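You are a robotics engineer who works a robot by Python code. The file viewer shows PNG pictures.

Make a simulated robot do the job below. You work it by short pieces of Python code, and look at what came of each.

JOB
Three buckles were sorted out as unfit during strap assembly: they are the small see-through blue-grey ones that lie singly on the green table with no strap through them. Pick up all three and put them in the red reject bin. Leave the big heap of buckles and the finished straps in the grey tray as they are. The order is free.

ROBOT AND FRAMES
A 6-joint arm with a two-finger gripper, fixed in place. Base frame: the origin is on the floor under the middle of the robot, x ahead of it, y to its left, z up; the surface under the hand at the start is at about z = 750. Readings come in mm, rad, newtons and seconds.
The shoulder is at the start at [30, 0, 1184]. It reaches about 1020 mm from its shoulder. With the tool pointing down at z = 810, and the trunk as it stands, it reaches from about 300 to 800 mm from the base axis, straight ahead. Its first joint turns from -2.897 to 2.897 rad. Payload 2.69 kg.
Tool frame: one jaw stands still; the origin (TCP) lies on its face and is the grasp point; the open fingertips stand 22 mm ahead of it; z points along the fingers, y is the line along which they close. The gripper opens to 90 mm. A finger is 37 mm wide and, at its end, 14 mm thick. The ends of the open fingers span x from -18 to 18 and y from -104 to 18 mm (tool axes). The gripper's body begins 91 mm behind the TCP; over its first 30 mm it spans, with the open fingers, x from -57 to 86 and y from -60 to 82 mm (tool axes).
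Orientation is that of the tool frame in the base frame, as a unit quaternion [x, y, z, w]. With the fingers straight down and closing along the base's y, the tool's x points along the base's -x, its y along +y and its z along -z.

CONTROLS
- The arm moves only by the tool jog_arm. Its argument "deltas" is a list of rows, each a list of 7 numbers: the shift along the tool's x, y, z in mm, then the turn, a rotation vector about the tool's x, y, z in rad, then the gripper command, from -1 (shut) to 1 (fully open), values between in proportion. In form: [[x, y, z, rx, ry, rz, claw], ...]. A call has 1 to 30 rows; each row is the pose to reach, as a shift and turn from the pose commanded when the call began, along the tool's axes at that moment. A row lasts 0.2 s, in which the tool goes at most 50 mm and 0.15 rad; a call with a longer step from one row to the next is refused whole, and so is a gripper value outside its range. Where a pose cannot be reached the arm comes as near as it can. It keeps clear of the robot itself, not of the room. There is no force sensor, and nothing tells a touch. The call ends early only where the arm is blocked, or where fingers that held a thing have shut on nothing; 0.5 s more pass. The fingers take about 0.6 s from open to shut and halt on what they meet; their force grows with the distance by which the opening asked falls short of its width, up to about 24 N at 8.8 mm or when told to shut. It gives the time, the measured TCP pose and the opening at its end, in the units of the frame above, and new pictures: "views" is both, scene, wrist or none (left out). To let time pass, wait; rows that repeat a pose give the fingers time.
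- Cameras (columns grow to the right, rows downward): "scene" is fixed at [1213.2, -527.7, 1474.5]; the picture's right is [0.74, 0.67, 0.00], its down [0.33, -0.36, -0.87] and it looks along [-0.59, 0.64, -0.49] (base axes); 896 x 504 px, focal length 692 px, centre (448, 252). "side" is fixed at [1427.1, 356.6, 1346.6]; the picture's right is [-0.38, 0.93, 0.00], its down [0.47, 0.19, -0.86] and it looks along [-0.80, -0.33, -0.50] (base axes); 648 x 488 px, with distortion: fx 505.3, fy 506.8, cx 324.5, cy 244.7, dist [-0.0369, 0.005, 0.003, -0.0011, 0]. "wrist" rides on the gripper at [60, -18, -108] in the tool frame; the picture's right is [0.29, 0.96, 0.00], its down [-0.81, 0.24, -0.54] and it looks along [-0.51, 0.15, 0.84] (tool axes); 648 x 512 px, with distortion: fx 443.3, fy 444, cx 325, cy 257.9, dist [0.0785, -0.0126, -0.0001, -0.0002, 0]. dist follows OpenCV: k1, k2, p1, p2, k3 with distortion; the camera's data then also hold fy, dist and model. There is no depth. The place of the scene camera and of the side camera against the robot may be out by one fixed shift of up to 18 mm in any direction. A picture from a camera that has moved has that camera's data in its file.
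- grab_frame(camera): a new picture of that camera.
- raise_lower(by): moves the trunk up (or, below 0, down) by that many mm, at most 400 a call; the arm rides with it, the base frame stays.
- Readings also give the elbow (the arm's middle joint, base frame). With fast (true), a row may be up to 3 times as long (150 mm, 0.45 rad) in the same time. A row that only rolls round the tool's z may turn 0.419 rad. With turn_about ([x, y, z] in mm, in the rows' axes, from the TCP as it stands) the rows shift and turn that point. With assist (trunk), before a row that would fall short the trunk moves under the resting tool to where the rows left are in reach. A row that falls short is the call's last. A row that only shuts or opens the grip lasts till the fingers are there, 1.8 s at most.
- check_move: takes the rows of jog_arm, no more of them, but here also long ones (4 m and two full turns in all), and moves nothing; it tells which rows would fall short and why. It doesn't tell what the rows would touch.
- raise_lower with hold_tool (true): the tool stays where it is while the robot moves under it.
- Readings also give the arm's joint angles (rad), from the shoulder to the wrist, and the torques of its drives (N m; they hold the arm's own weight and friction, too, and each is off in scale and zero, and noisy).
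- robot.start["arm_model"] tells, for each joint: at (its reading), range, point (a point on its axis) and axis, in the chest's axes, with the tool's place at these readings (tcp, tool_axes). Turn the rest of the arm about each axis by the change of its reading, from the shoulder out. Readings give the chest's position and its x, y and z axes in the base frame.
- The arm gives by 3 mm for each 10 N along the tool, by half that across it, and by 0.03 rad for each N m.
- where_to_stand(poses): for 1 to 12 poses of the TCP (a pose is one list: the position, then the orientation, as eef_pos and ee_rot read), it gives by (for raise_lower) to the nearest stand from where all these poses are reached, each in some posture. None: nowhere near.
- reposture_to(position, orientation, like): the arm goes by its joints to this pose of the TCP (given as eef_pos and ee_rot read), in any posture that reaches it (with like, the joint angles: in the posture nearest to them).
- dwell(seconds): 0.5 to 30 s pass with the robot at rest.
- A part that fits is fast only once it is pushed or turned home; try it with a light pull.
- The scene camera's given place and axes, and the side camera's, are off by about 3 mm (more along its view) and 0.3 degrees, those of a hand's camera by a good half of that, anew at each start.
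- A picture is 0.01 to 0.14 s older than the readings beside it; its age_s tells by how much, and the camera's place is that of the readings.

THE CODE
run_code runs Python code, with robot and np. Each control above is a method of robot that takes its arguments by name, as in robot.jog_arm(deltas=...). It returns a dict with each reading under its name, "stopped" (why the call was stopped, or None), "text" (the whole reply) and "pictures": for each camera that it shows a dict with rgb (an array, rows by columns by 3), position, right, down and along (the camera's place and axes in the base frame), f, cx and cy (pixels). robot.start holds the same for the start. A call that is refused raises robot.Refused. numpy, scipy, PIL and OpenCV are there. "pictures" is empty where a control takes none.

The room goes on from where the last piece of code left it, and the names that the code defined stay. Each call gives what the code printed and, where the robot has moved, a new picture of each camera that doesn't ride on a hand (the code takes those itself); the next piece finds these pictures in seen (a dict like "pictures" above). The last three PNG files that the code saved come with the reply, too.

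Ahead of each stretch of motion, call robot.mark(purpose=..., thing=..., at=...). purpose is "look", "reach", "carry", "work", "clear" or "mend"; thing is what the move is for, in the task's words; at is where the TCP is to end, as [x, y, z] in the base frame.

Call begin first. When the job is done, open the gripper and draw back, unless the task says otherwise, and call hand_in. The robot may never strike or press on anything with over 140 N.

Request:
begin()

```text
The code runs in /workdir/runs/start0.
time_s: 0.0
eef_pos: [512.5, -265.4, 1159.5]
ee_rot: [0.0, 1.0, 0.001, 0.0]
finger_gap: 89.8
joint angles: [0.504, 0.41, 0.0, 1.649, 0.0, 1.08, -0.504]
joint torques: [-0.33, -20.18, -0.27, -10.76, -0.03, 0.02, 0.07]
elbow: [201.5, -95.6, 1542.5]
trunk travel left (down, up): [-253.0, 287.0]
chest position: [3.7, -1.6, 1183.3]
chest axes: [[1.0, 0.0, -0.0027], [0.0, 1.0, 0.0013], [0.0027, -0.0013, 1.0]]
at 0 s; pictures: scene, side
```

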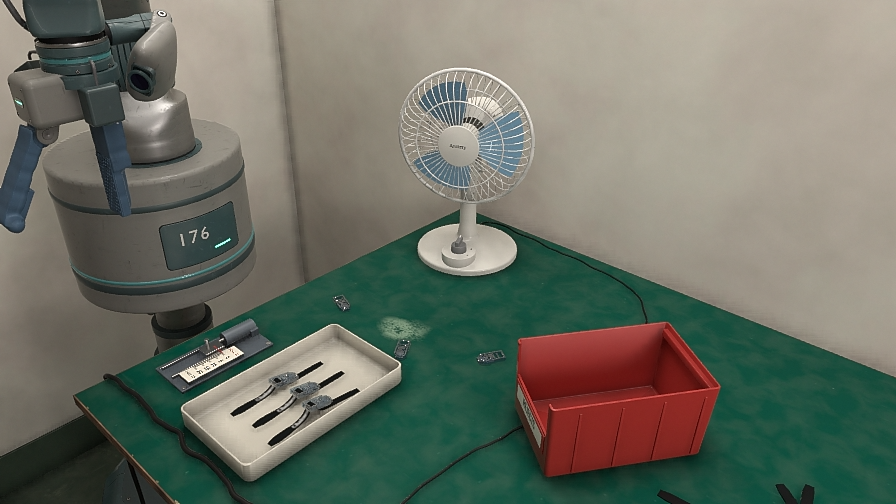

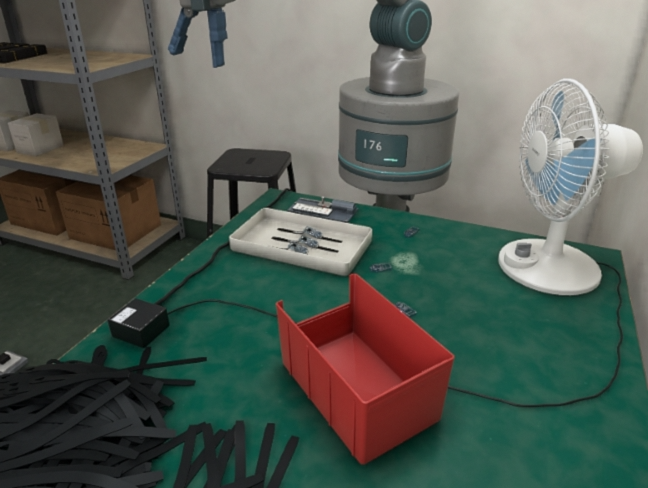

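```python
import cv2
from PIL import Image
from scipy.spatial.transform import Rotation as R
S=robot.start
print(S.keys())
print(S['arm_model'])
for k,p in S['pictures'].items():
    print(k,{a:b for a,b in p.items() if a!='rgb'})
def crop(p,box,s,name):
    im=Image.fromarray(p['rgb']).crop(box); im=im.resize((im.width*s,im.height*s),Image.BICUBIC); im.save(name)
crop(S['pictures']['scene'],(310,270,530,390),6,'a.png')
crop(S['pictures']['side'],(340,210,460,330),8,'b.png')
w=robot.grab_frame(camera='wrist')
print(w.keys())
p=w['pictures']['wrist']; print({a:b for a,b in p.items() if a!='rgb'})
Image.fromarray(p['rgb']).save('c.png')
```

```text
dict_keys(['stopped', 'text', 'time_s', 'eef_pos', 'ee_rot', 'finger_gap', 'joint angles', 'joint torques', 'elbow', 'trunk travel left (down, up)', 'chest position', 'chest axes', 'pictures', 'arm_model'])
{'at': [0.50405, 0.4098, 0.0, 1.64934, 0.00052, 1.08106, -0.50423], 'range': [[-2.86234, 2.86234], [-1.46608, 2.05949], [0.0, 0.0], [0.03491, 2.56563], [-2.86234, 2.86234], [-2.00713, 2.00713], [-3.00197, 3.00197]], 'point': [[27.3, 1.3, -172.4], [26.8, 1.5, 0.7], [69.0, -21.8, 112.5], [199.2, -93.6, 357.6], [308.1, -153.7, 336.7], [505.3, -262.4, 217.9], [505.6, -262.5, 147.9]], 'axis': [[0.0027, -0.0013, -1.0], [0.4829, 0.8757, 0.0002], [0.0, 0.0, 0.0], [0.4829, 0.8757, 0.0002], [0.7746, -0.4271, -0.4665], [0.4832, 0.8755, 0.0006], [0.0042, -0.0016, -1.0]], 'slides': [False, False, False, False, False, False, False], 'tcp': [506.3, -262.8, -20.1], 'tool_axes': [[-1.0, 0.0, -0.0042], [0.0, 1.0, -0.0016], [0.0042, -0.0016, -1.0]]}
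scene {'position': array([1213.2, -527.7, 1474.5]), 'right': array([0.7395, 0.6731, 0.    ]), 'down': array([ 0.3299, -0.3624, -0.8717]), 'along': array([-0.5868,  0.6446, -0.49  ]), 'f': 692.4, 'cx': 448.0, 'cy': 252.0, 'age_s': 0.022}
wrist {'position': array([ 451.4, -284.7, 1269.6]), 'right': array([-0.2876,  0.9577,  0.0015]), 'down': array([0.8088, 0.242 , 0.5359]), 'along': array([ 0.5129,  0.1553, -0.8443]), 'f': 443.3, 'cx': 325.0, 'cy': 257.9, 'fy': 444.0, 'dist': array([ 0.0785, -0.0126, -0.0001, -0.0002,  0.    ]), 'model': 'radial', 'age_s': 0.025}
side {'position': array([1427.1,  356.6, 1346.6]), 'right': array([-0.3791,  0.9253,  0.    ]), 'down': array([ 0.4658,  0.1908, -0.8641]), 'along': array([-0.7996, -0.3276, -0.5033]), 'f': 505.3, 'cx': 324.5, 'cy': 244.7, 'fy': 506.8, 'dist': array([-0.0369,  0.005 ,  0.003 , -0.0011,  0.    ]), 'model': 'radial', 'age_s': 0.027}
dict_keys(['stopped', 'text', 'taken', 'pictures'])
{'position': array([ 451.4, -284.7, 1269.6]), 'right': array([-0.2876,  0.9577,  0.0015]), 'down': array([0.8088, 0.242 , 0.5359]), 'along': array([ 0.5129,  0.1553, -0.8443]), 'f': 443.3, 'cx': 325.0, 'cy': 257.9, 'fy': 444.0, 'dist': array([ 0.0785, -0.0126, -0.0001, -0.0002,  0.    ]), 'model': 'radial', 'age_s': 0.025}
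at 0 s; pictures: a.png, b.png, c.png
```

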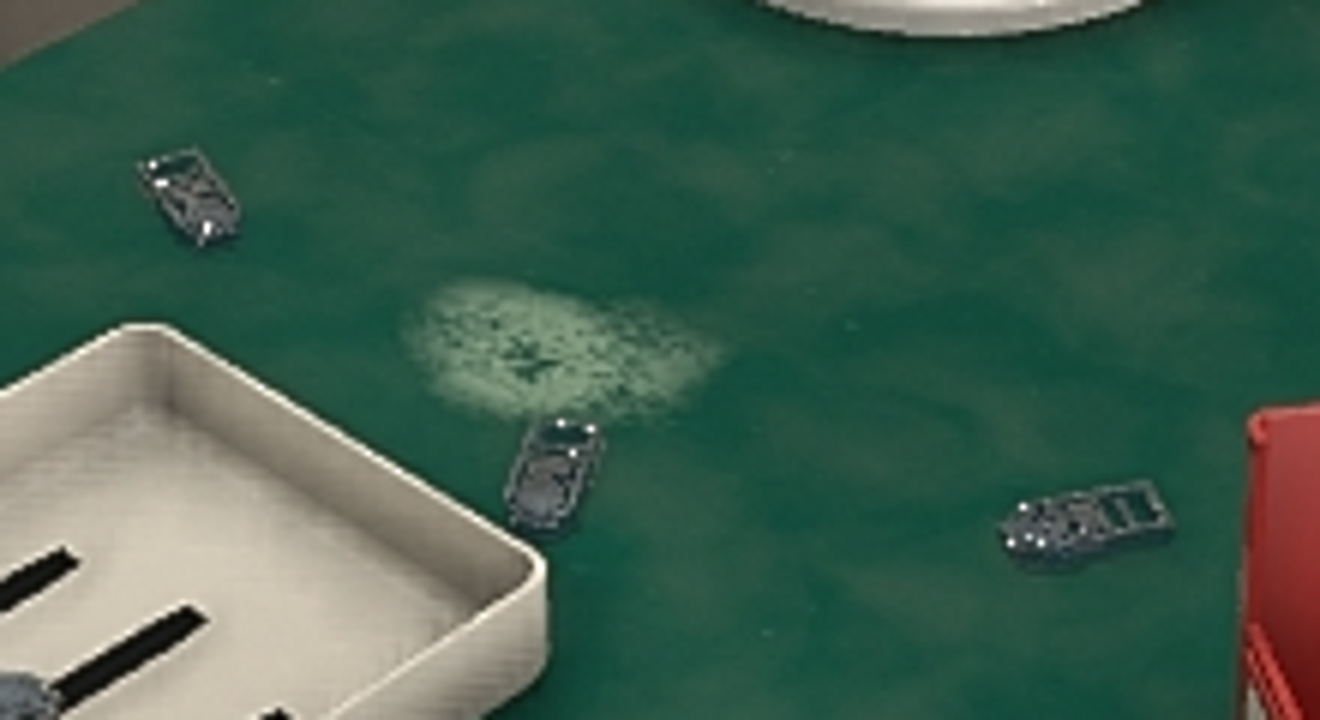

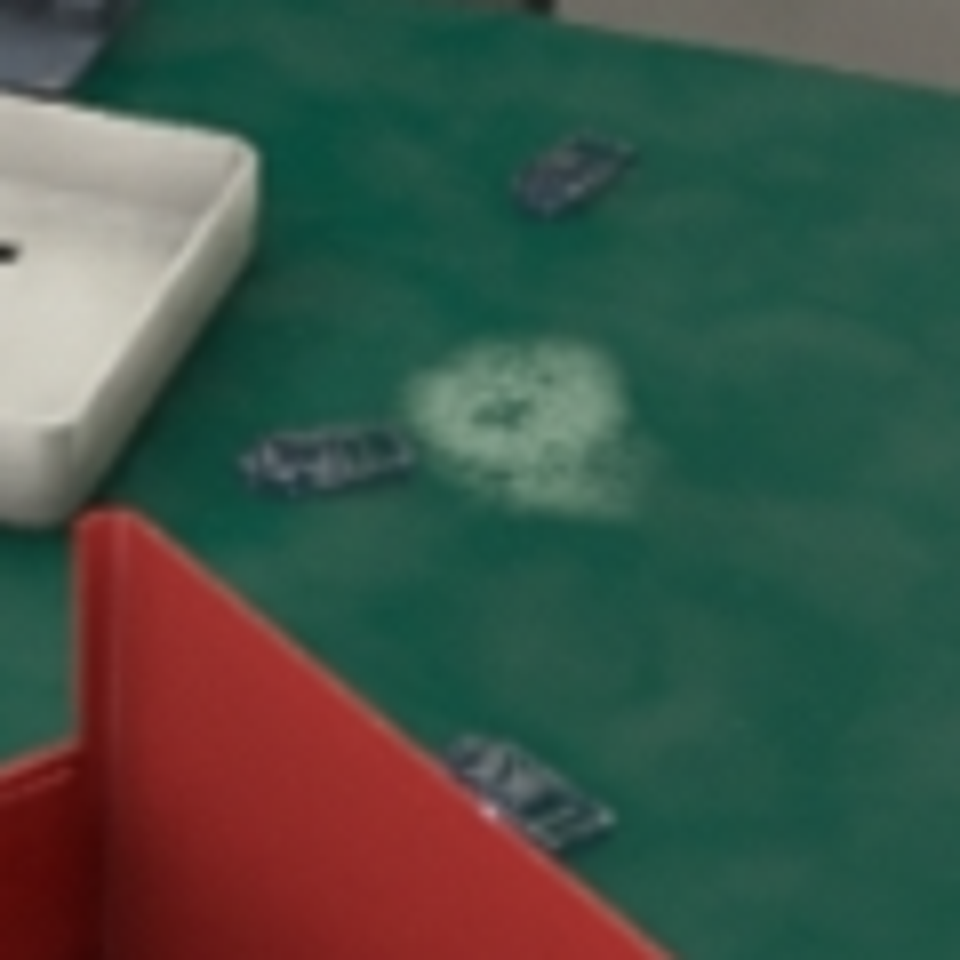

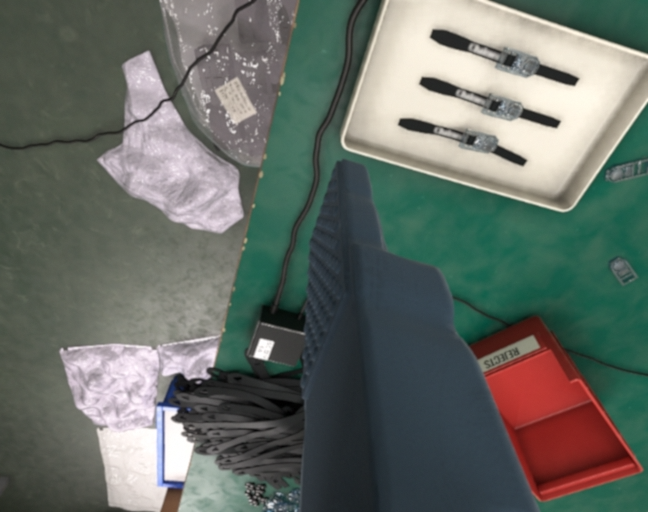

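```python
def ray(p,uv):
    K=np.array([[p['f'],0,p['cx']],[0,p.get('fy',p['f']),p['cy']],[0,0,1.]])
    d=np.array(p.get('dist',np.zeros(5)),float)
    x,y=cv2.undistortPoints(np.array([[uv]],float),K,d)[0,0]
    v=p['right']*x+p['down']*y+p['along']; return p['position'].astype(float),v/np.linalg.norm(v)
def onz(p,uv,z):
    o,v=ray(p,uv); return o+v*(z-o[2])/v[2]
def tri(*obs):
    A=np.zeros((3,3));b=np.zeros(3);rs=[ray(p,uv) for p,uv in obs]
    for o,v in rs:
        M=np.eye(3)-np.outer(v,v);A+=M;b+=M@o
    X=np.linalg.solve(A,b)
    return X,[round(np.linalg.norm(np.cross(X-o,v)),1) for o,v in rs]
def proj(p,X):
    X=np.atleast_2d(np.array(X,float))-p['position']
    c=np.stack([X@p['right'],X@p['down'],X@p['along']],1)
    K=np.array([[p['f'],0,p['cx']],[0,p.get('fy',p['f']),p['cy']],[0,0,1.]])
    return cv2.projectPoints(c,np.zeros(3),np.zeros(3),K,np.array(p.get('dist',np.zeros(5)),float))[0][:,0]
np.set_printoptions(precision=3,suppress=True)
sc,sd,wr=S['pictures']['scene'],S['pictures']['side'],S['pictures']['wrist']
A=lambda x,y:(310+x/6-.5,270+y/6-.5)
B=lambda x,y:(340+x/8-.5,210+y/8-.5)
print('b1',tri((sc,A(191,195)),(sd,B(572,175))))
print('b2',tri((sc,A(555,473)),(sd,B(330,458))),tri((sc,A(555,473)),(sd,B(330,458)),(wr,(630,170))))
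print('b3',tri((sc,A(1085,520)),(sd,B(525,790))),tri((sc,A(1085,520)),(sd,B(525,790)),(wr,(623,270))))
print('spot',tri((sc,A(527,358)),(sd,B(505,410))))
for n,e in dict(b1=[(168,158),(218,238)],b2=[(575,422),(530,525)],b3=[(1162,500),(1003,538)]).items():
    q=[onz(sc,A(*u),755) for u in e]; d=q[1]-q[0]; print(n,q,np.linalg.norm(d),np.degrees(np.arctan2(d[1],d[0])))
print('bin')
print(tri((sc,(520,339)),(sd,(353,274))))
print(tri((sc,(667,323)),(sd,(454,356)),(wr,(641,469))))
print(tri((sc,(719,386)),(sd,(362,405)),(wr,(540,499))))
print(tri((sc,(551,407)),(sd,(279,302))))
print('tray',tri((sc,(400,364)),(sd,(347,264)),(wr,(566,210))),tri((sc,(334,324)),(sd,(371,228))))
crop(sc,(0,0,200,260),4,'a.png')
crop(sd,(150,0,260,90),8,'b.png')
crop(wr,(548,130,648,310),6,'c.png')
```

```text
b1 (array([334.44 , 141.089, 752.045]), [np.float64(3.7), np.float64(3.7)])
b2 (array([519.742, 118.862, 752.364]), [np.float64(2.7), np.float64(2.7)]) (array([534.282, 116.002, 761.817]), [np.float64(8.8), np.float64(6.4), np.float64(6.6)])
b3 (array([643.07 , 205.061, 751.207]), [np.float64(2.3), np.float64(2.3)]) (array([656.725, 199.973, 761.001]), [np.float64(8.6), np.float64(7.2), np.float64(7.7)])
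spot (array([470.376, 155.479, 748.38 ]), [np.float64(3.1), np.float64(3.1)])
b1 [array([310.589, 150.959, 755.   ]), array([357.079, 132.124, 755.   ])] 50.159997247080014 -22.054498524515907
b2 [array([505.75 , 139.774, 755.   ]), array([530.519,  97.767, 755.   ])] 48.76523346300331 -59.47431864351808
b3 [array([653.598, 225.048, 755.   ]), array([631.626, 181.966, 755.   ])] 48.360767200742394 -117.02216034862224
bin
(array([751.805, 133.084, 879.538]), [np.float64(2.9), np.float64(2.9)])
(array([891.129, 317.718, 878.825]), [np.float64(6.3), np.float64(6.8), np.float64(7.7)])
(array([1008.67 ,  231.254,  875.111]), [np.float64(7.5), np.float64(6.0), np.float64(6.2)])
(array([863.556,  50.56 , 874.942]), [np.float64(2.7), np.float64(2.7)])
tray (array([590.377,  58.093, 789.858]), [np.float64(9.7), np.float64(7.8), np.float64(7.6)]) (array([413.597,  60.963, 782.979]), [np.float64(2.3), np.float64(2.3)])
at 0 s; pictures: a.png, b.png, c.png
```

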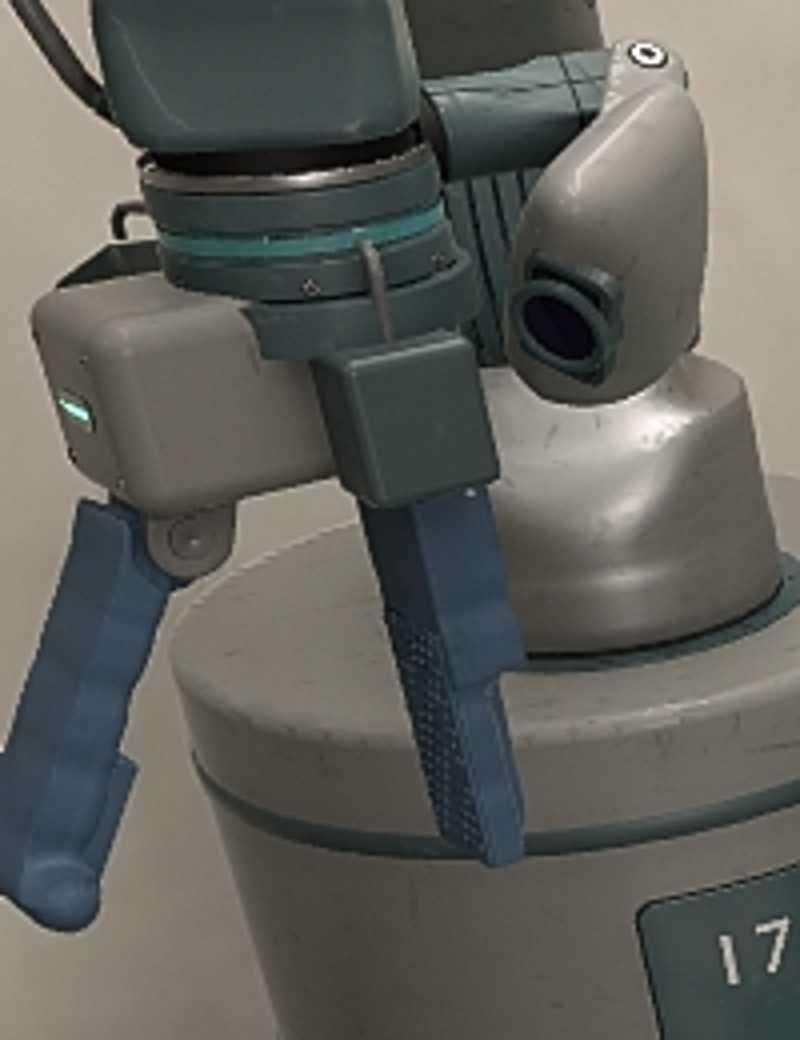

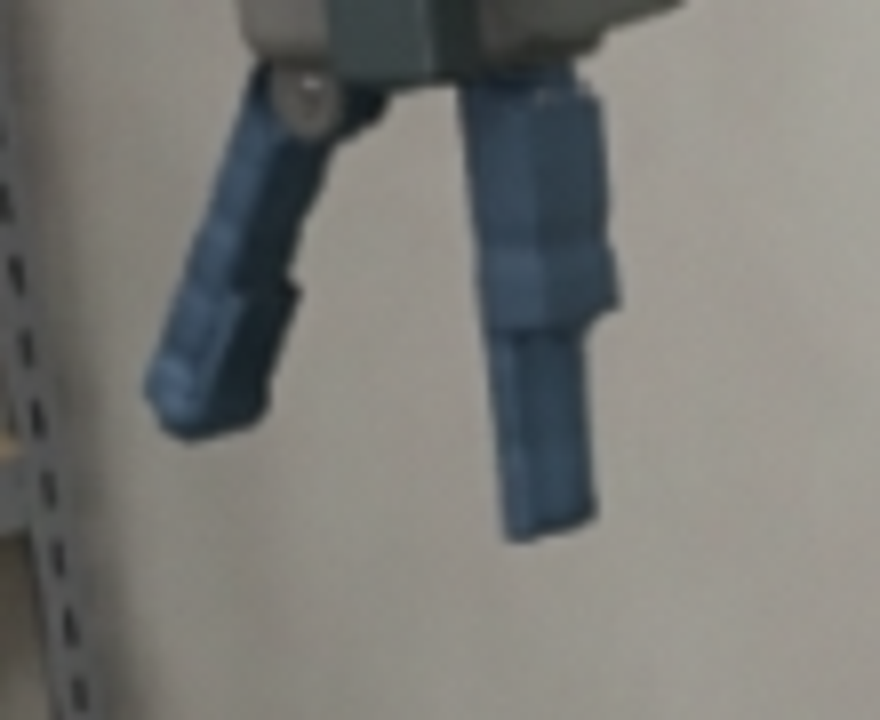

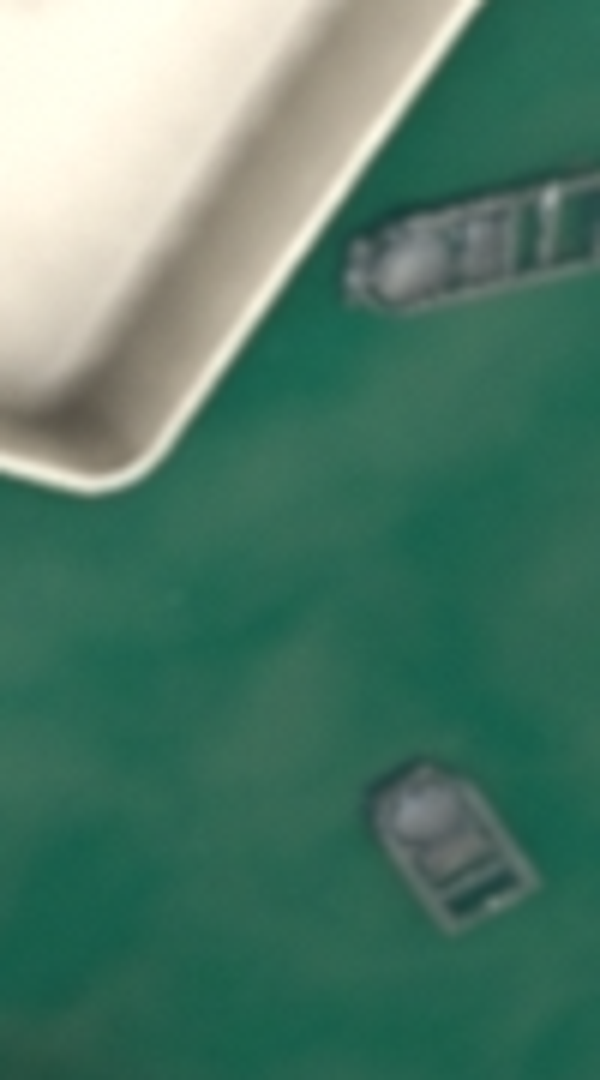

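```python
from PIL import ImageDraw
P0=np.array(S['eef_pos']);R0=R.from_quat(S['ee_rot'])
A2=lambda x,y:(x/4-.5,y/4-.5); B2=lambda x,y:(150+x/8-.5,y/8-.5)
for n,a,b in [('hinge',(190,541),(306,103)),('fixtip',(480,855),(548,528)),('movtip',(55,915),(205,425))]:
    X,e=tri((sc,A2(*a)),(sd,B2(*b))); print(n,X,e,R0.inv().apply(X-P0))
def overlay(p,pts,box,s,name,lines=()):
    im=Image.fromarray(p['rgb']).crop(box); im=im.resize((im.width*s,im.height*s),Image.BICUBIC); d=ImageDraw.Draw(im)
    f=lambda X:[((u+.5-box[0])*s,(v+.5-box[1])*s) for u,v in proj(p,X)]
    if len(pts):
        for x,y in f(pts): d.ellipse((x-3,y-3,x+3,y+3),outline='yellow')
    for L in lines: d.line(f(L),fill='red')
    im.save(name)
tip=np.array([[-18,0,22],[18,0,22],[18,14,22],[-18,14,22],[-18,0,22]])
T=P0+R0.apply(tip)
overlay(sc,[P0],(0,100,200,260),5,'a.png',[T])
overlay(sd,[P0],(150,0,260,90),8,'b.png',[T])
overlay(wr,[P0],(200,100,500,400),3,'c.png',[T])
for z in (750,755,760):print(onz(wr,(630,170),z),onz(wr,(623,270),z))
```

```text
hinge [ 505.449 -319.011 1246.152] [np.float64(2.0), np.float64(2.0)] [  7.051 -53.438 -86.759]
fixtip [ 493.323 -267.589 1141.658] [np.float64(0.6), np.float64(0.6)] [19.177 -2.225 17.837]
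movtip [ 497.577 -369.993 1163.222] [np.float64(1.3), np.float64(1.3)] [  14.923 -104.585   -3.932]
[543.06  125.141 750.   ] [668.701 208.052 750.   ]
[542.178 121.198 755.   ] [666.61 203.31 755.  ]
[541.296 117.254 760.   ] [664.519 198.569 760.   ]
at 0 s; pictures: a.png, b.png, c.png
```

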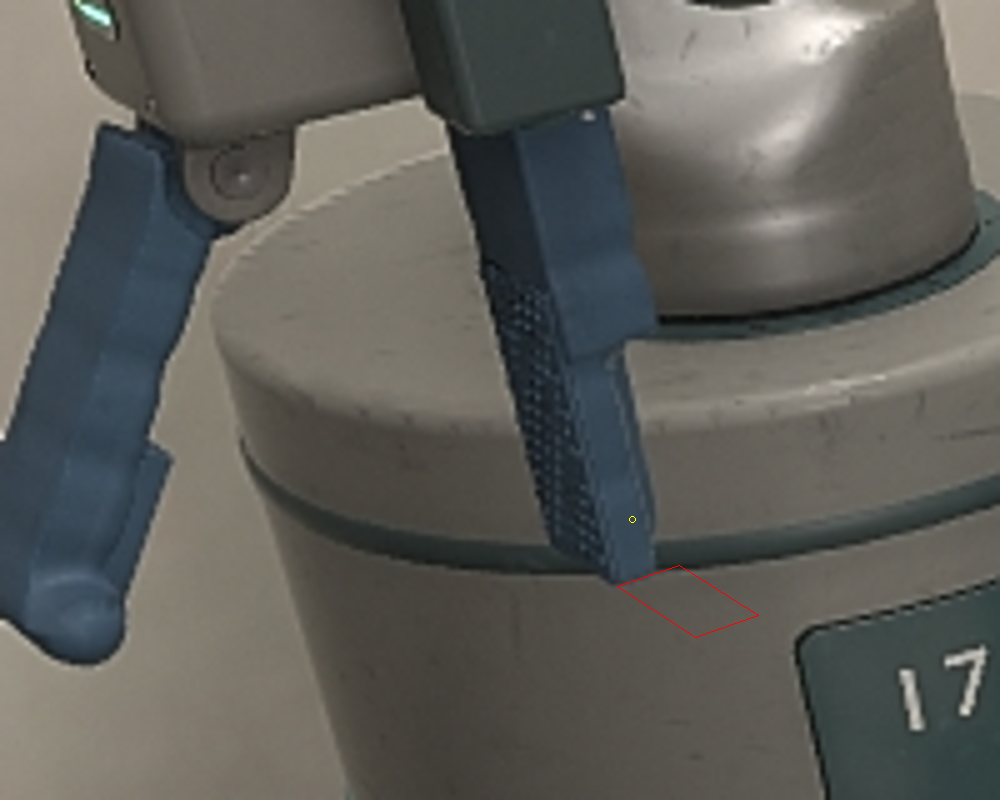

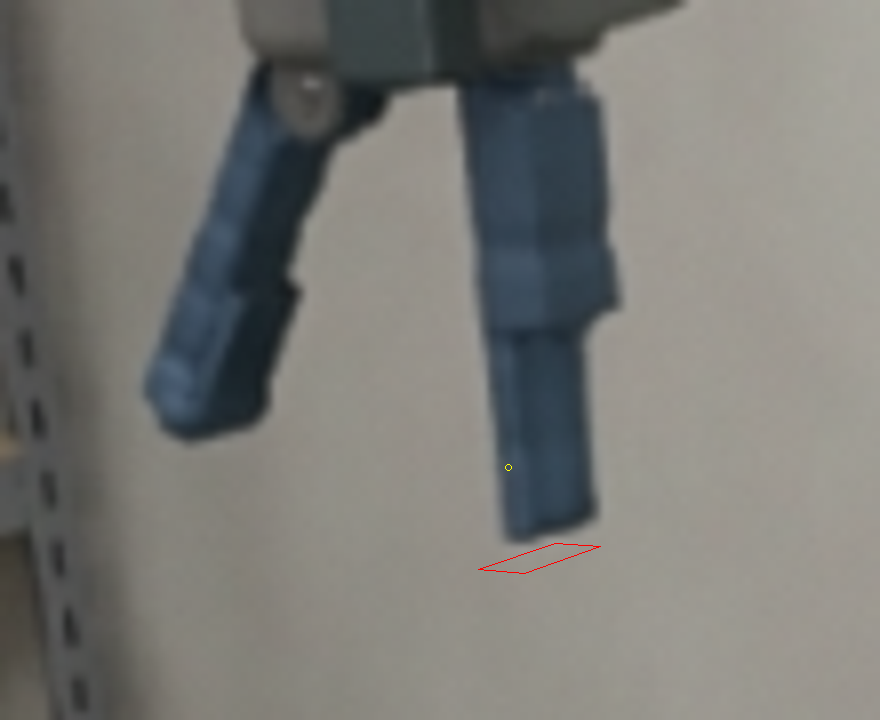

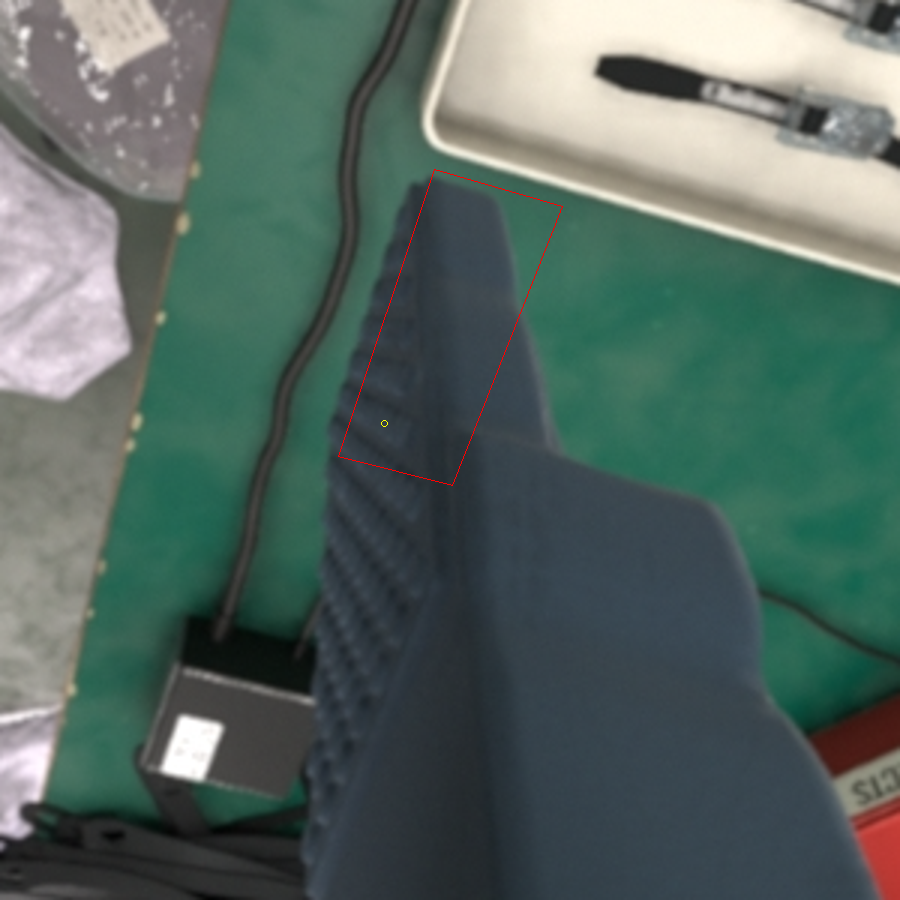

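```python
off=np.array([19,2,0.])
print('fan hub',tri((sc,(458,146)),(sd,(533,152))),'base',tri((sc,(467,250)),(sd,(550,267))))
def ori(th,tilt=0,az=0):
    t=np.radians(th); y=np.array([np.cos(t),np.sin(t),0]); z=np.array([0,0,-1.]); x=np.cross(y,z)
    Q=R.from_matrix(np.stack([x,y,z],1))
    a=np.radians(az); d=np.array([np.cos(a),np.sin(a),0])
    return R.from_rotvec(np.cross(z,d)*np.radians(tilt))*Q
cmd=dict(p=P0.copy(),r=R0,g=1.0)
G=lambda gap: gap/45.-1
from scipy.spatial.transform import Slerp
from scipy.ndimage import gaussian_filter1d
def plan(wps,vmax=42,wmax=0.125,blend=18):
    # wps: (pos, rot, grip); corners rounded, speed eased at both ends
    ps=[cmd['p']]+[np.array(w[0],float) for w in wps]; rs=[cmd['r']]+[w[1] for w in wps]; gs=[cmd['g']]+[w[2] for w in wps]
    L=[0]
    for i in range(len(wps)):
        L.append(L[-1]+max(np.linalg.norm(ps[i+1]-ps[i]),(rs[i].inv()*rs[i+1]).magnitude()*vmax/wmax,1))
    N=int(L[-1])+2; s=np.linspace(0,L[-1],N)
    rv=np.array([(cmd['r'].inv()*r).as_rotvec() for r in rs])
    D=np.hstack([np.array(ps),rv,np.array(gs)[:,None]])
    X=np.stack([np.interp(s,L,D[:,k]) for k in range(7)],1)
    if len(wps)>1:
        m=min(N-1,int(blend*5)); E=np.vstack([2*X[0]-X[m:0:-1],X,2*X[-1]-X[-2:-m-2:-1]])
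        X=gaussian_filter1d(E,blend,axis=0)[m:m+N]
    n=2
    while True:
        v=np.minimum(1,np.minimum((np.arange(n)+.7)/2.5,(n-np.arange(n)-.5)/3))
        if v.sum()*vmax>=L[-1]: break
        n+=1
    u=np.cumsum(v)/v.sum()*L[-1]
    Y=np.stack([np.interp(u,s,X[:,k]) for k in range(7)],1); Y[-1]=D[-1]
    rows=np.hstack([cmd['r'].inv().apply(Y[:,:3]-cmd['p']),Y[:,3:6],np.clip(Y[:,6:],-1,1)])
    return rows.tolist(),Y
def show(r):
    print({k:r[k] for k in ('stopped','time_s','eef_pos','ee_rot','finger_gap','joint angles','joint torques','chest position')})
    print('pos err',np.array(r['eef_pos'])-cmd['p'],'rot err',(cmd['r'].inv()*R.from_quat(r['ee_rot'])).as_rotvec())
def run(rows,views='wrist'):
    r=robot.jog_arm(deltas=rows,views=views)
    l=np.array(rows[-1]); cmd['p']=cmd['p']+cmd['r'].apply(l[:3]); cmd['r']=cmd['r']*R.from_rotvec(l[3:6]); cmd['g']=l[6]
    show(r); return r
b1=np.array([354,143,752.]); Q1=ori(68)
pre1=b1+Q1.apply([0,16,0]); pre1[2]=845
rows,Y=plan([(pre1+[0,0,70],Q1,G(44)),(pre1,Q1,G(44))])
print(Y)
print(robot.check_move(deltas=rows)['text'])
def chk(p,Q):
    row=list(cmd['r'].inv().apply(np.array(p)-cmd['p']))+list((cmd['r'].inv()*Q).as_rotvec())+[0]
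    return robot.check_move(deltas=[row])['text']
for p,Q in [((865,160,825),ori(53,22,15)),((865,160,825),ori(53,26,30)),((870,160,822),ori(53,30,45))]:
    print(p,chk(p,Q))
crop(sc,(500,305,740,490),5,'a.png');crop(sd,(260,260,470,475),5,'b.png');crop(wr,(450,300,648,512),5,'c.png')
```

```text
fan hub (array([ 412.905,  379.216, 1016.057]), [np.float64(2.8), np.float64(2.8)]) base (array([364.873, 465.679, 743.498]), [np.float64(1.8), np.float64(1.8)])
[[ 509.143 -256.084 1154.118    0.      -0.       0.008    0.977]
 [ 500.991 -233.46  1141.048    0.      -0.       0.029    0.923]
 [ 489.002 -200.189 1121.828    0.      -0.       0.059    0.842]
 [ 477.014 -166.918 1102.608    0.      -0.       0.089    0.762]
 [ 465.025 -133.647 1083.387    0.001   -0.       0.12     0.682]
 [ 453.036 -100.377 1064.167    0.001   -0.       0.15     0.601]
 [ 441.048  -67.106 1044.947    0.001   -0.       0.18     0.521]
 [ 429.059  -33.835 1025.726    0.001   -0.       0.21     0.441]
 [ 417.07    -0.564 1006.506    0.001   -0.       0.24     0.36 ]
 [ 405.082   32.707  987.286    0.001   -0.       0.27     0.28 ]
 [ 393.093   65.978  968.065    0.002   -0.       0.301    0.2  ]
 [ 381.104   99.249  948.845    0.002   -0.       0.331    0.119]
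 [ 369.212  132.252  929.455    0.002   -0.       0.361    0.04 ]
 [ 360.995  155.057  903.62     0.002   -0.       0.381   -0.016]
 [ 360.008  157.796  871.809    0.002   -0.       0.384   -0.022]
 [ 359.994  157.834  851.708    0.002   -0.       0.384   -0.022]
 [ 359.994  157.835  845.       0.002   -0.       0.384   -0.022]]
every row is in reach
(865, 160, 825) every row is in reach
(865, 160, 825) every row is in reach
(870, 160, 822) every row is in reach
at 0 s; pictures: scene, side, a.png, b.png, c.png
```

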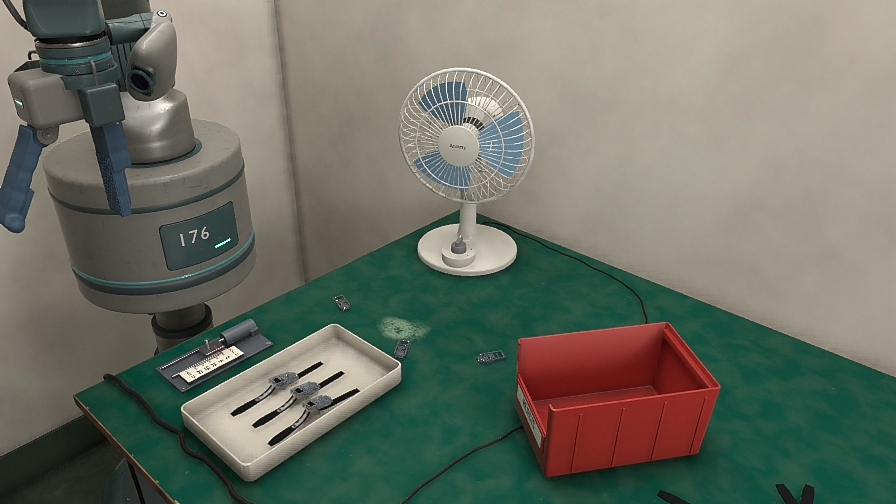

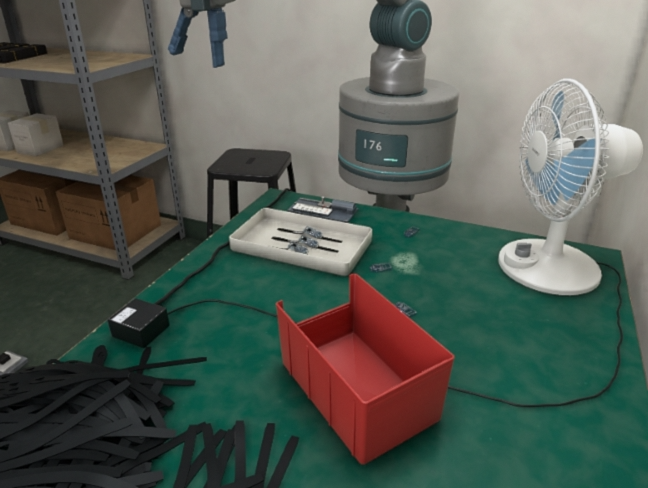

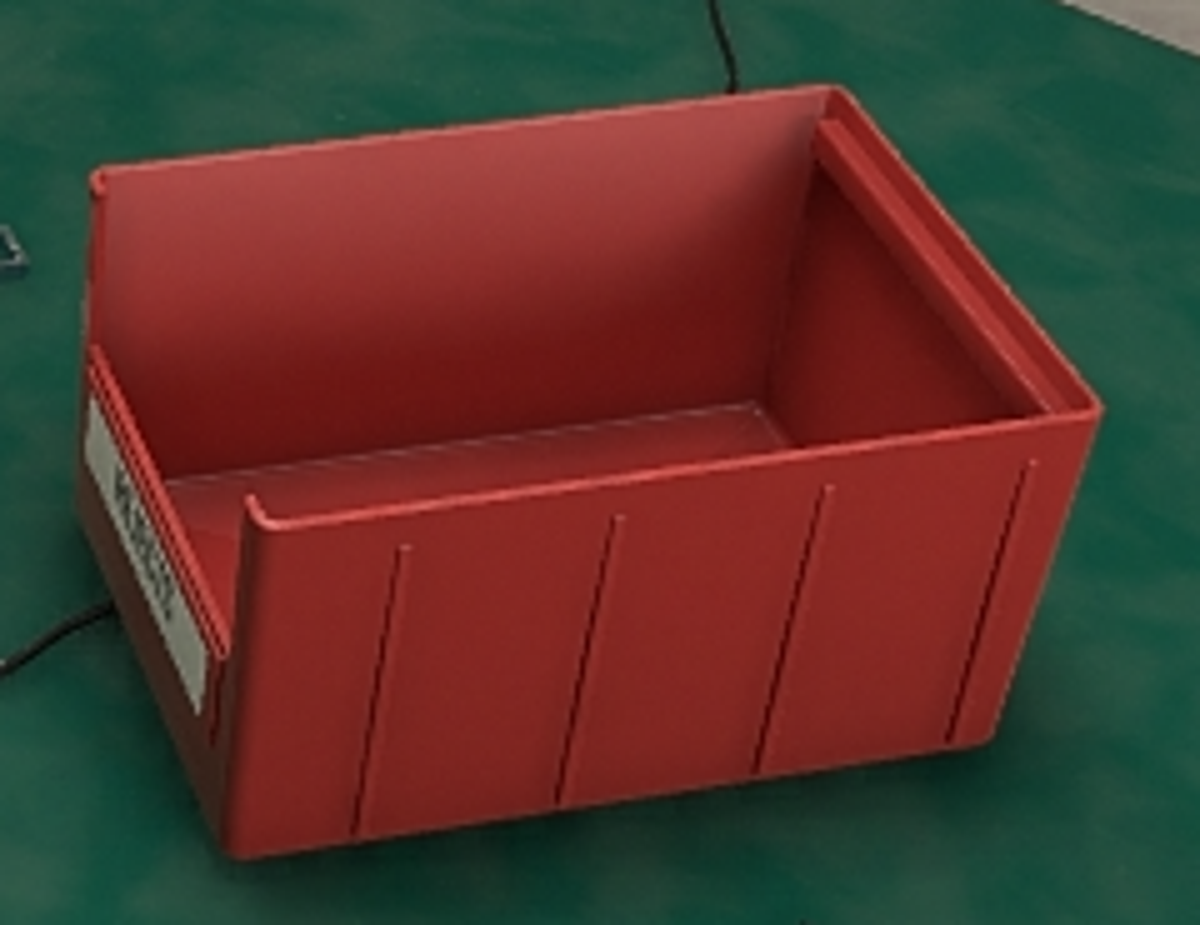

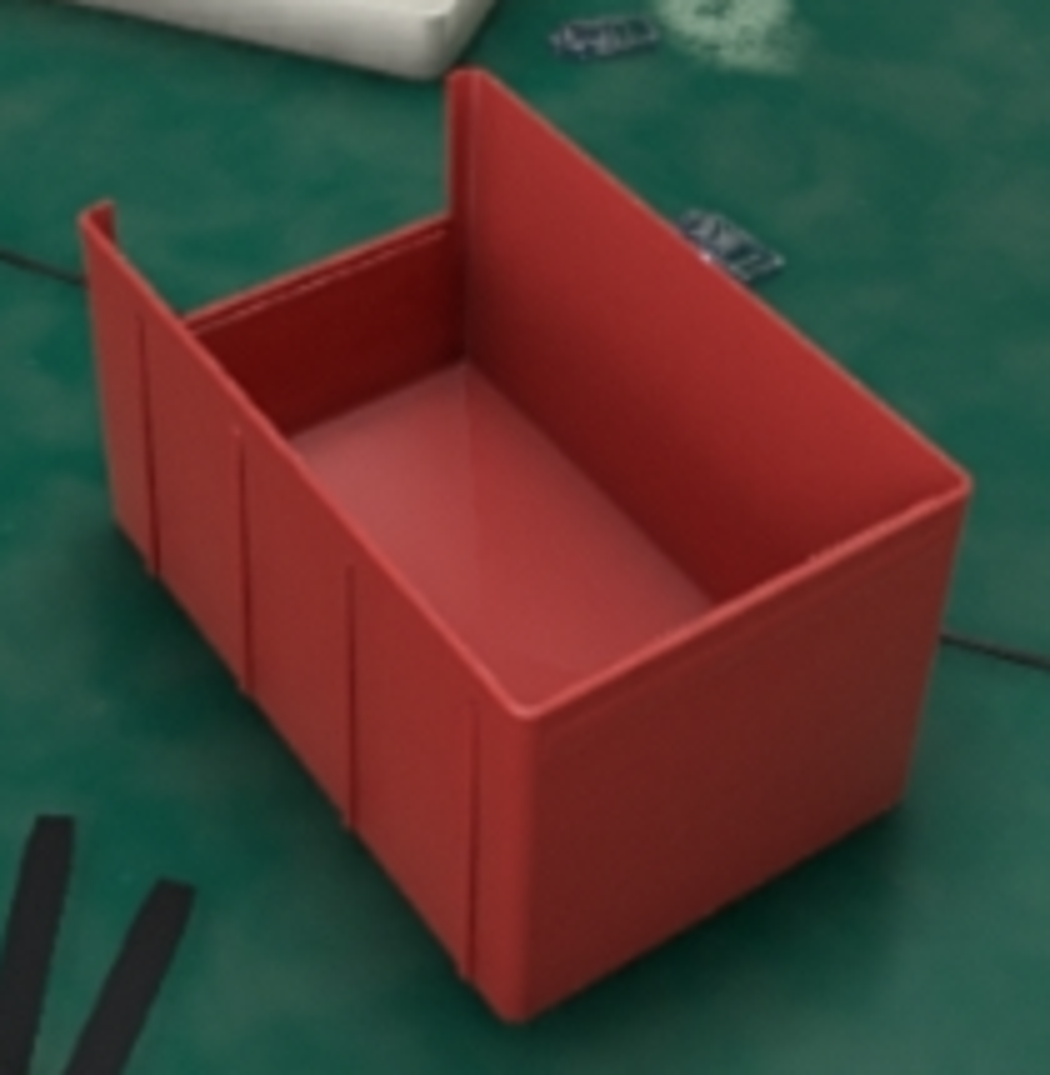

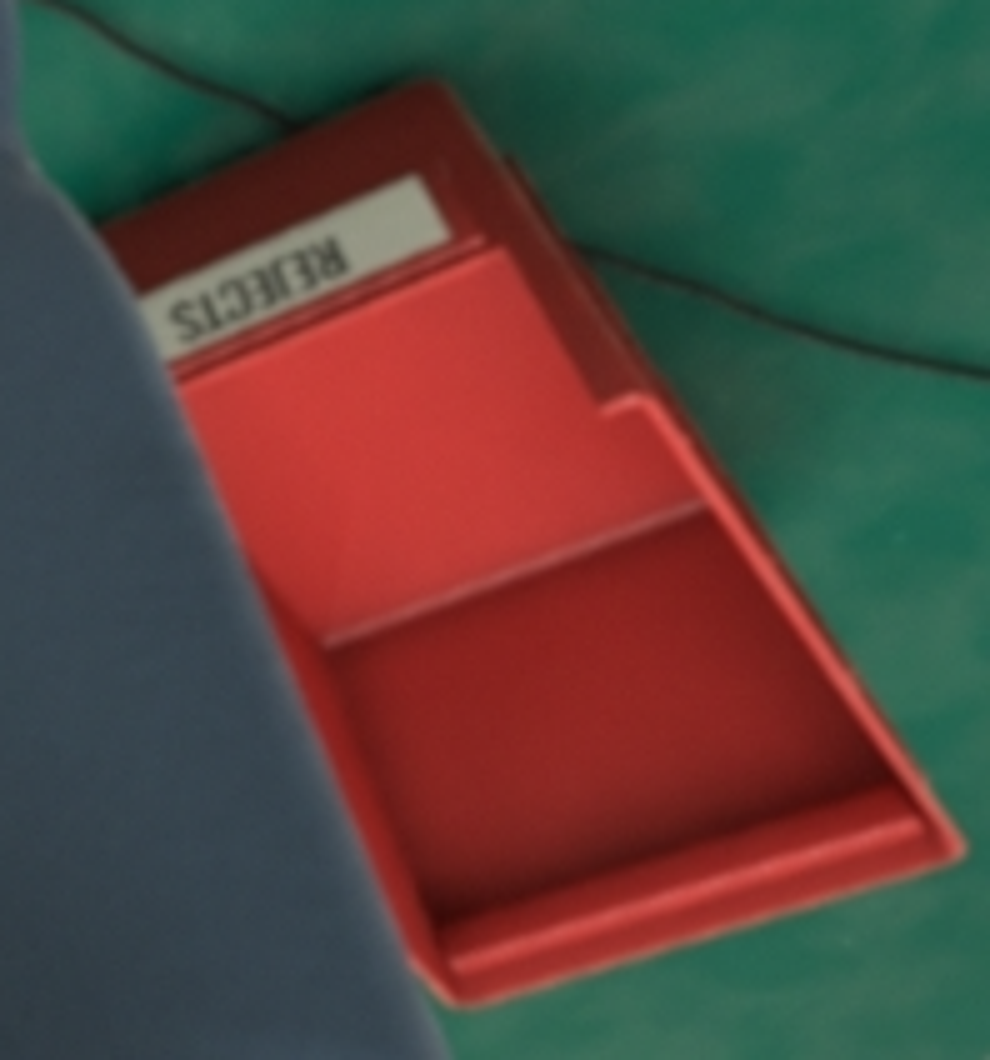

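```python
robot.mark(purpose='reach',thing='unfit buckle nearest the robot',at=[float(pre1[0]),float(pre1[1]),774])
r=run(rows,'both')
w1=robot.grab_frame(camera='wrist')['pictures']['wrist']
sc1=robot.grab_frame(camera='scene')['pictures']['scene'];sd1=robot.grab_frame(camera='side')['pictures']['side']
r1=r
overlay(w1,[b1],(0,0,648,512),2,'a.png')
crop(sc1,(260,130,420,330),5,'b.png');crop(sd1,(360,120,480,260),7,'c.png')
```

```text
{'stopped': None, 'time_s': 4.4, 'eef_pos': [358.6, 155.8, 845.8], 'ee_rot': [0.19, 0.982, -0.001, 0.0], 'finger_gap': 44.1, 'joint angles': [-0.445, 0.738, 0.0, 2.353, -0.026, 0.051, 0.853], 'joint torques': [0.26, -18.98, -0.11, -2.07, 0.02, 0.0, 0.03], 'chest position': [2.8, 1.0, 1183.2]}
pos err [-1.394 -2.035  0.8  ] rot err [ 0.002 -0.    -0.002]
at 4 s; pictures: scene, side, a.png, b.png, c.png
```

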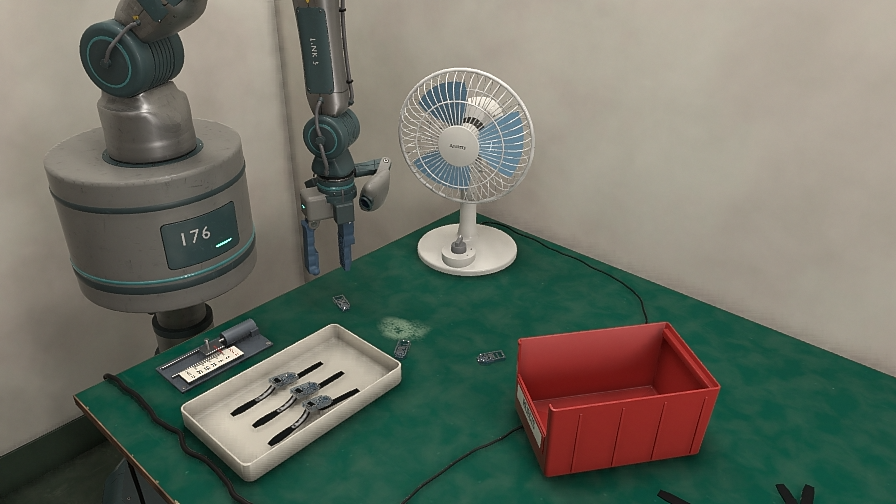

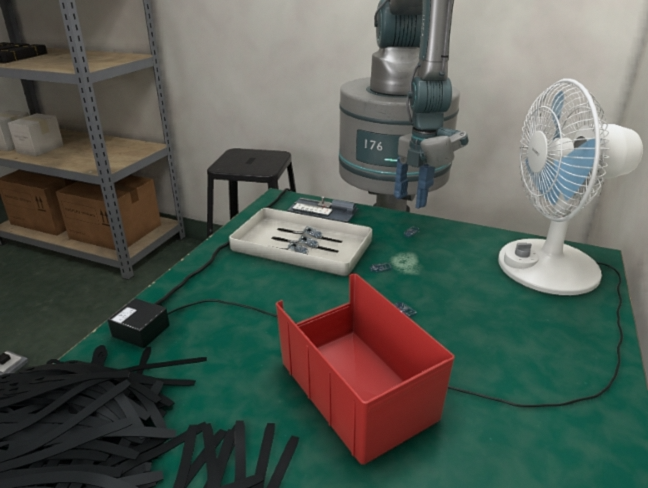

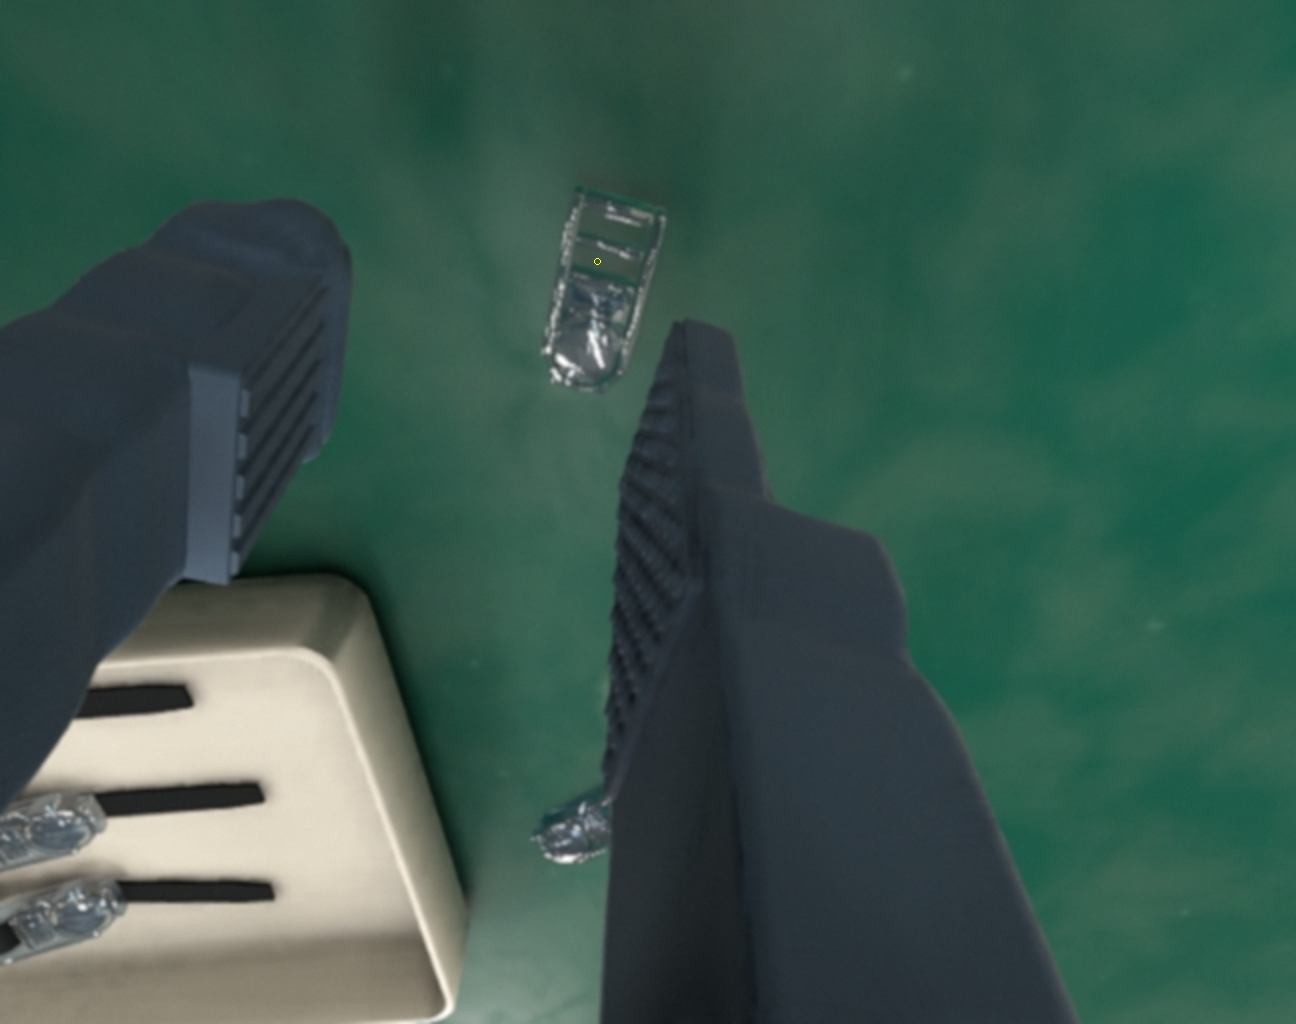

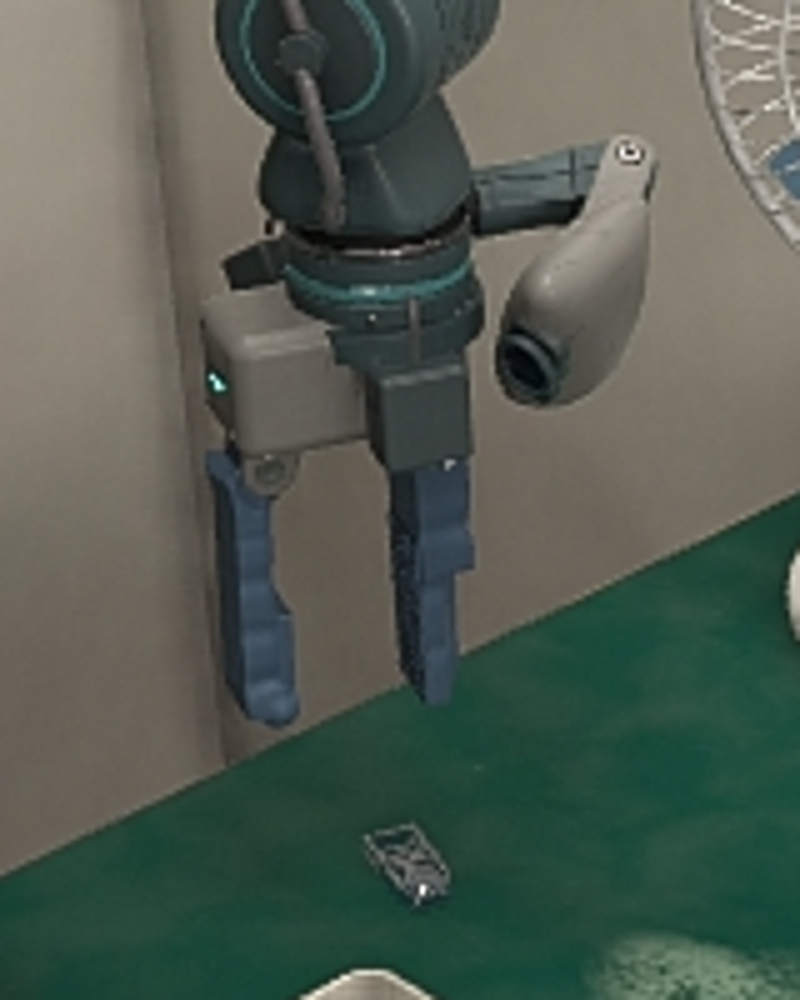

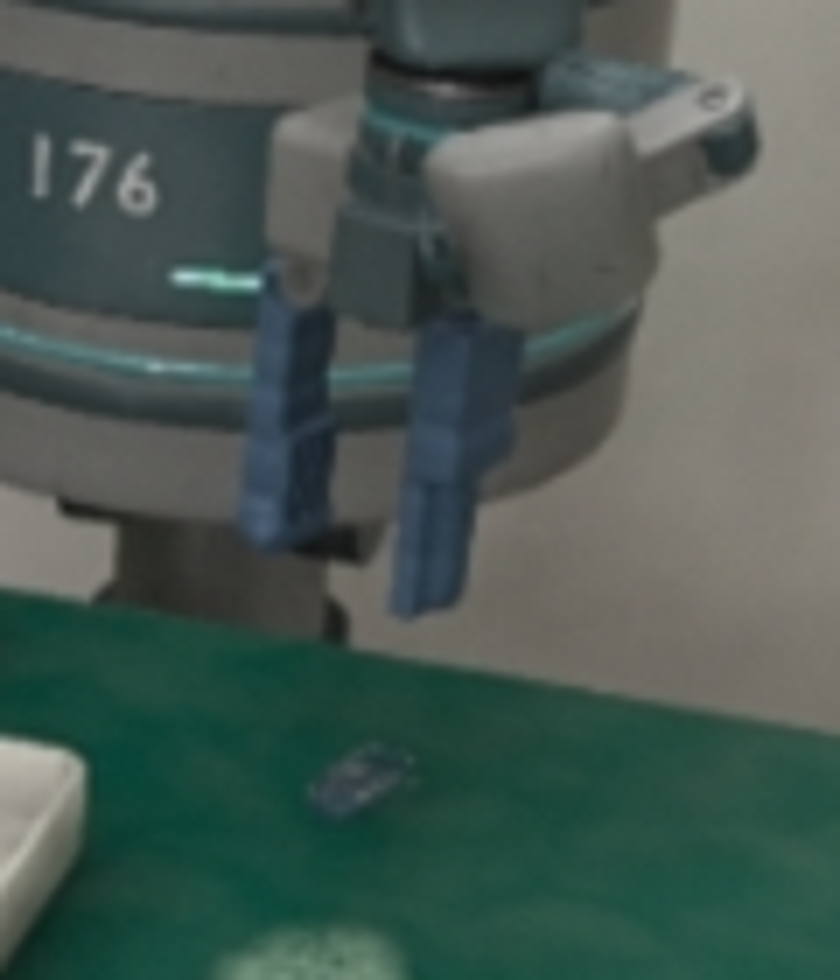

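```python
def avg(cam,n=6):
    ps=[robot.grab_frame(camera=cam)['pictures'][cam] for i in range(n)]
    p=dict(ps[-1]); p['rgb']=np.mean([q['rgb'] for q in ps],0).round().astype(np.uint8); return p
w1,sc1,sd1=avg('wrist'),avg('scene'),avg('side')
def gcrop(p,box,s,name,gam=.7,step=10):
    im=Image.fromarray((255*(p['rgb']/255.)**gam).astype(np.uint8)).crop(box); im=im.resize((im.width*s,im.height*s),Image.LANCZOS); d=ImageDraw.Draw(im)
    for u in range(-(-box[0]//step)*step,box[2],step):
        x=(u+.5-box[0])*s; d.line((x,0,x,8),fill='yellow'); d.text((x+2,8),str(u),fill='yellow')
    for v in range(-(-box[1]//step)*step,box[3],step):
        y=(v+.5-box[1])*s; d.line((0,y,8,y),fill='yellow'); d.text((10,y-4),str(v),fill='yellow')
    im.save(name)
gcrop(sc1,(290,210,370,320),10,'a.png');gcrop(sd1,(385,150,445,245),12,'b.png');gcrop(w1,(60,70,400,310),4,'c.png',step=20)
print({a:b for a,b in w1.items() if a!='rgb'})
```

```text
{'position': array([295.3, 161. , 956.1]), 'right': array([ 0.09 ,  0.996, -0.002]), 'down': array([ 0.841, -0.075,  0.535]), 'along': array([ 0.533, -0.05 , -0.845]), 'f': 443.3, 'cx': 325.0, 'cy': 257.9, 'fy': 444.0, 'dist': array([ 0.079, -0.013, -0.   , -0.   ,  0.   ]), 'model': 'radial', 'age_s': 0.045}
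at 4 s; pictures: a.png, b.png, c.png
```

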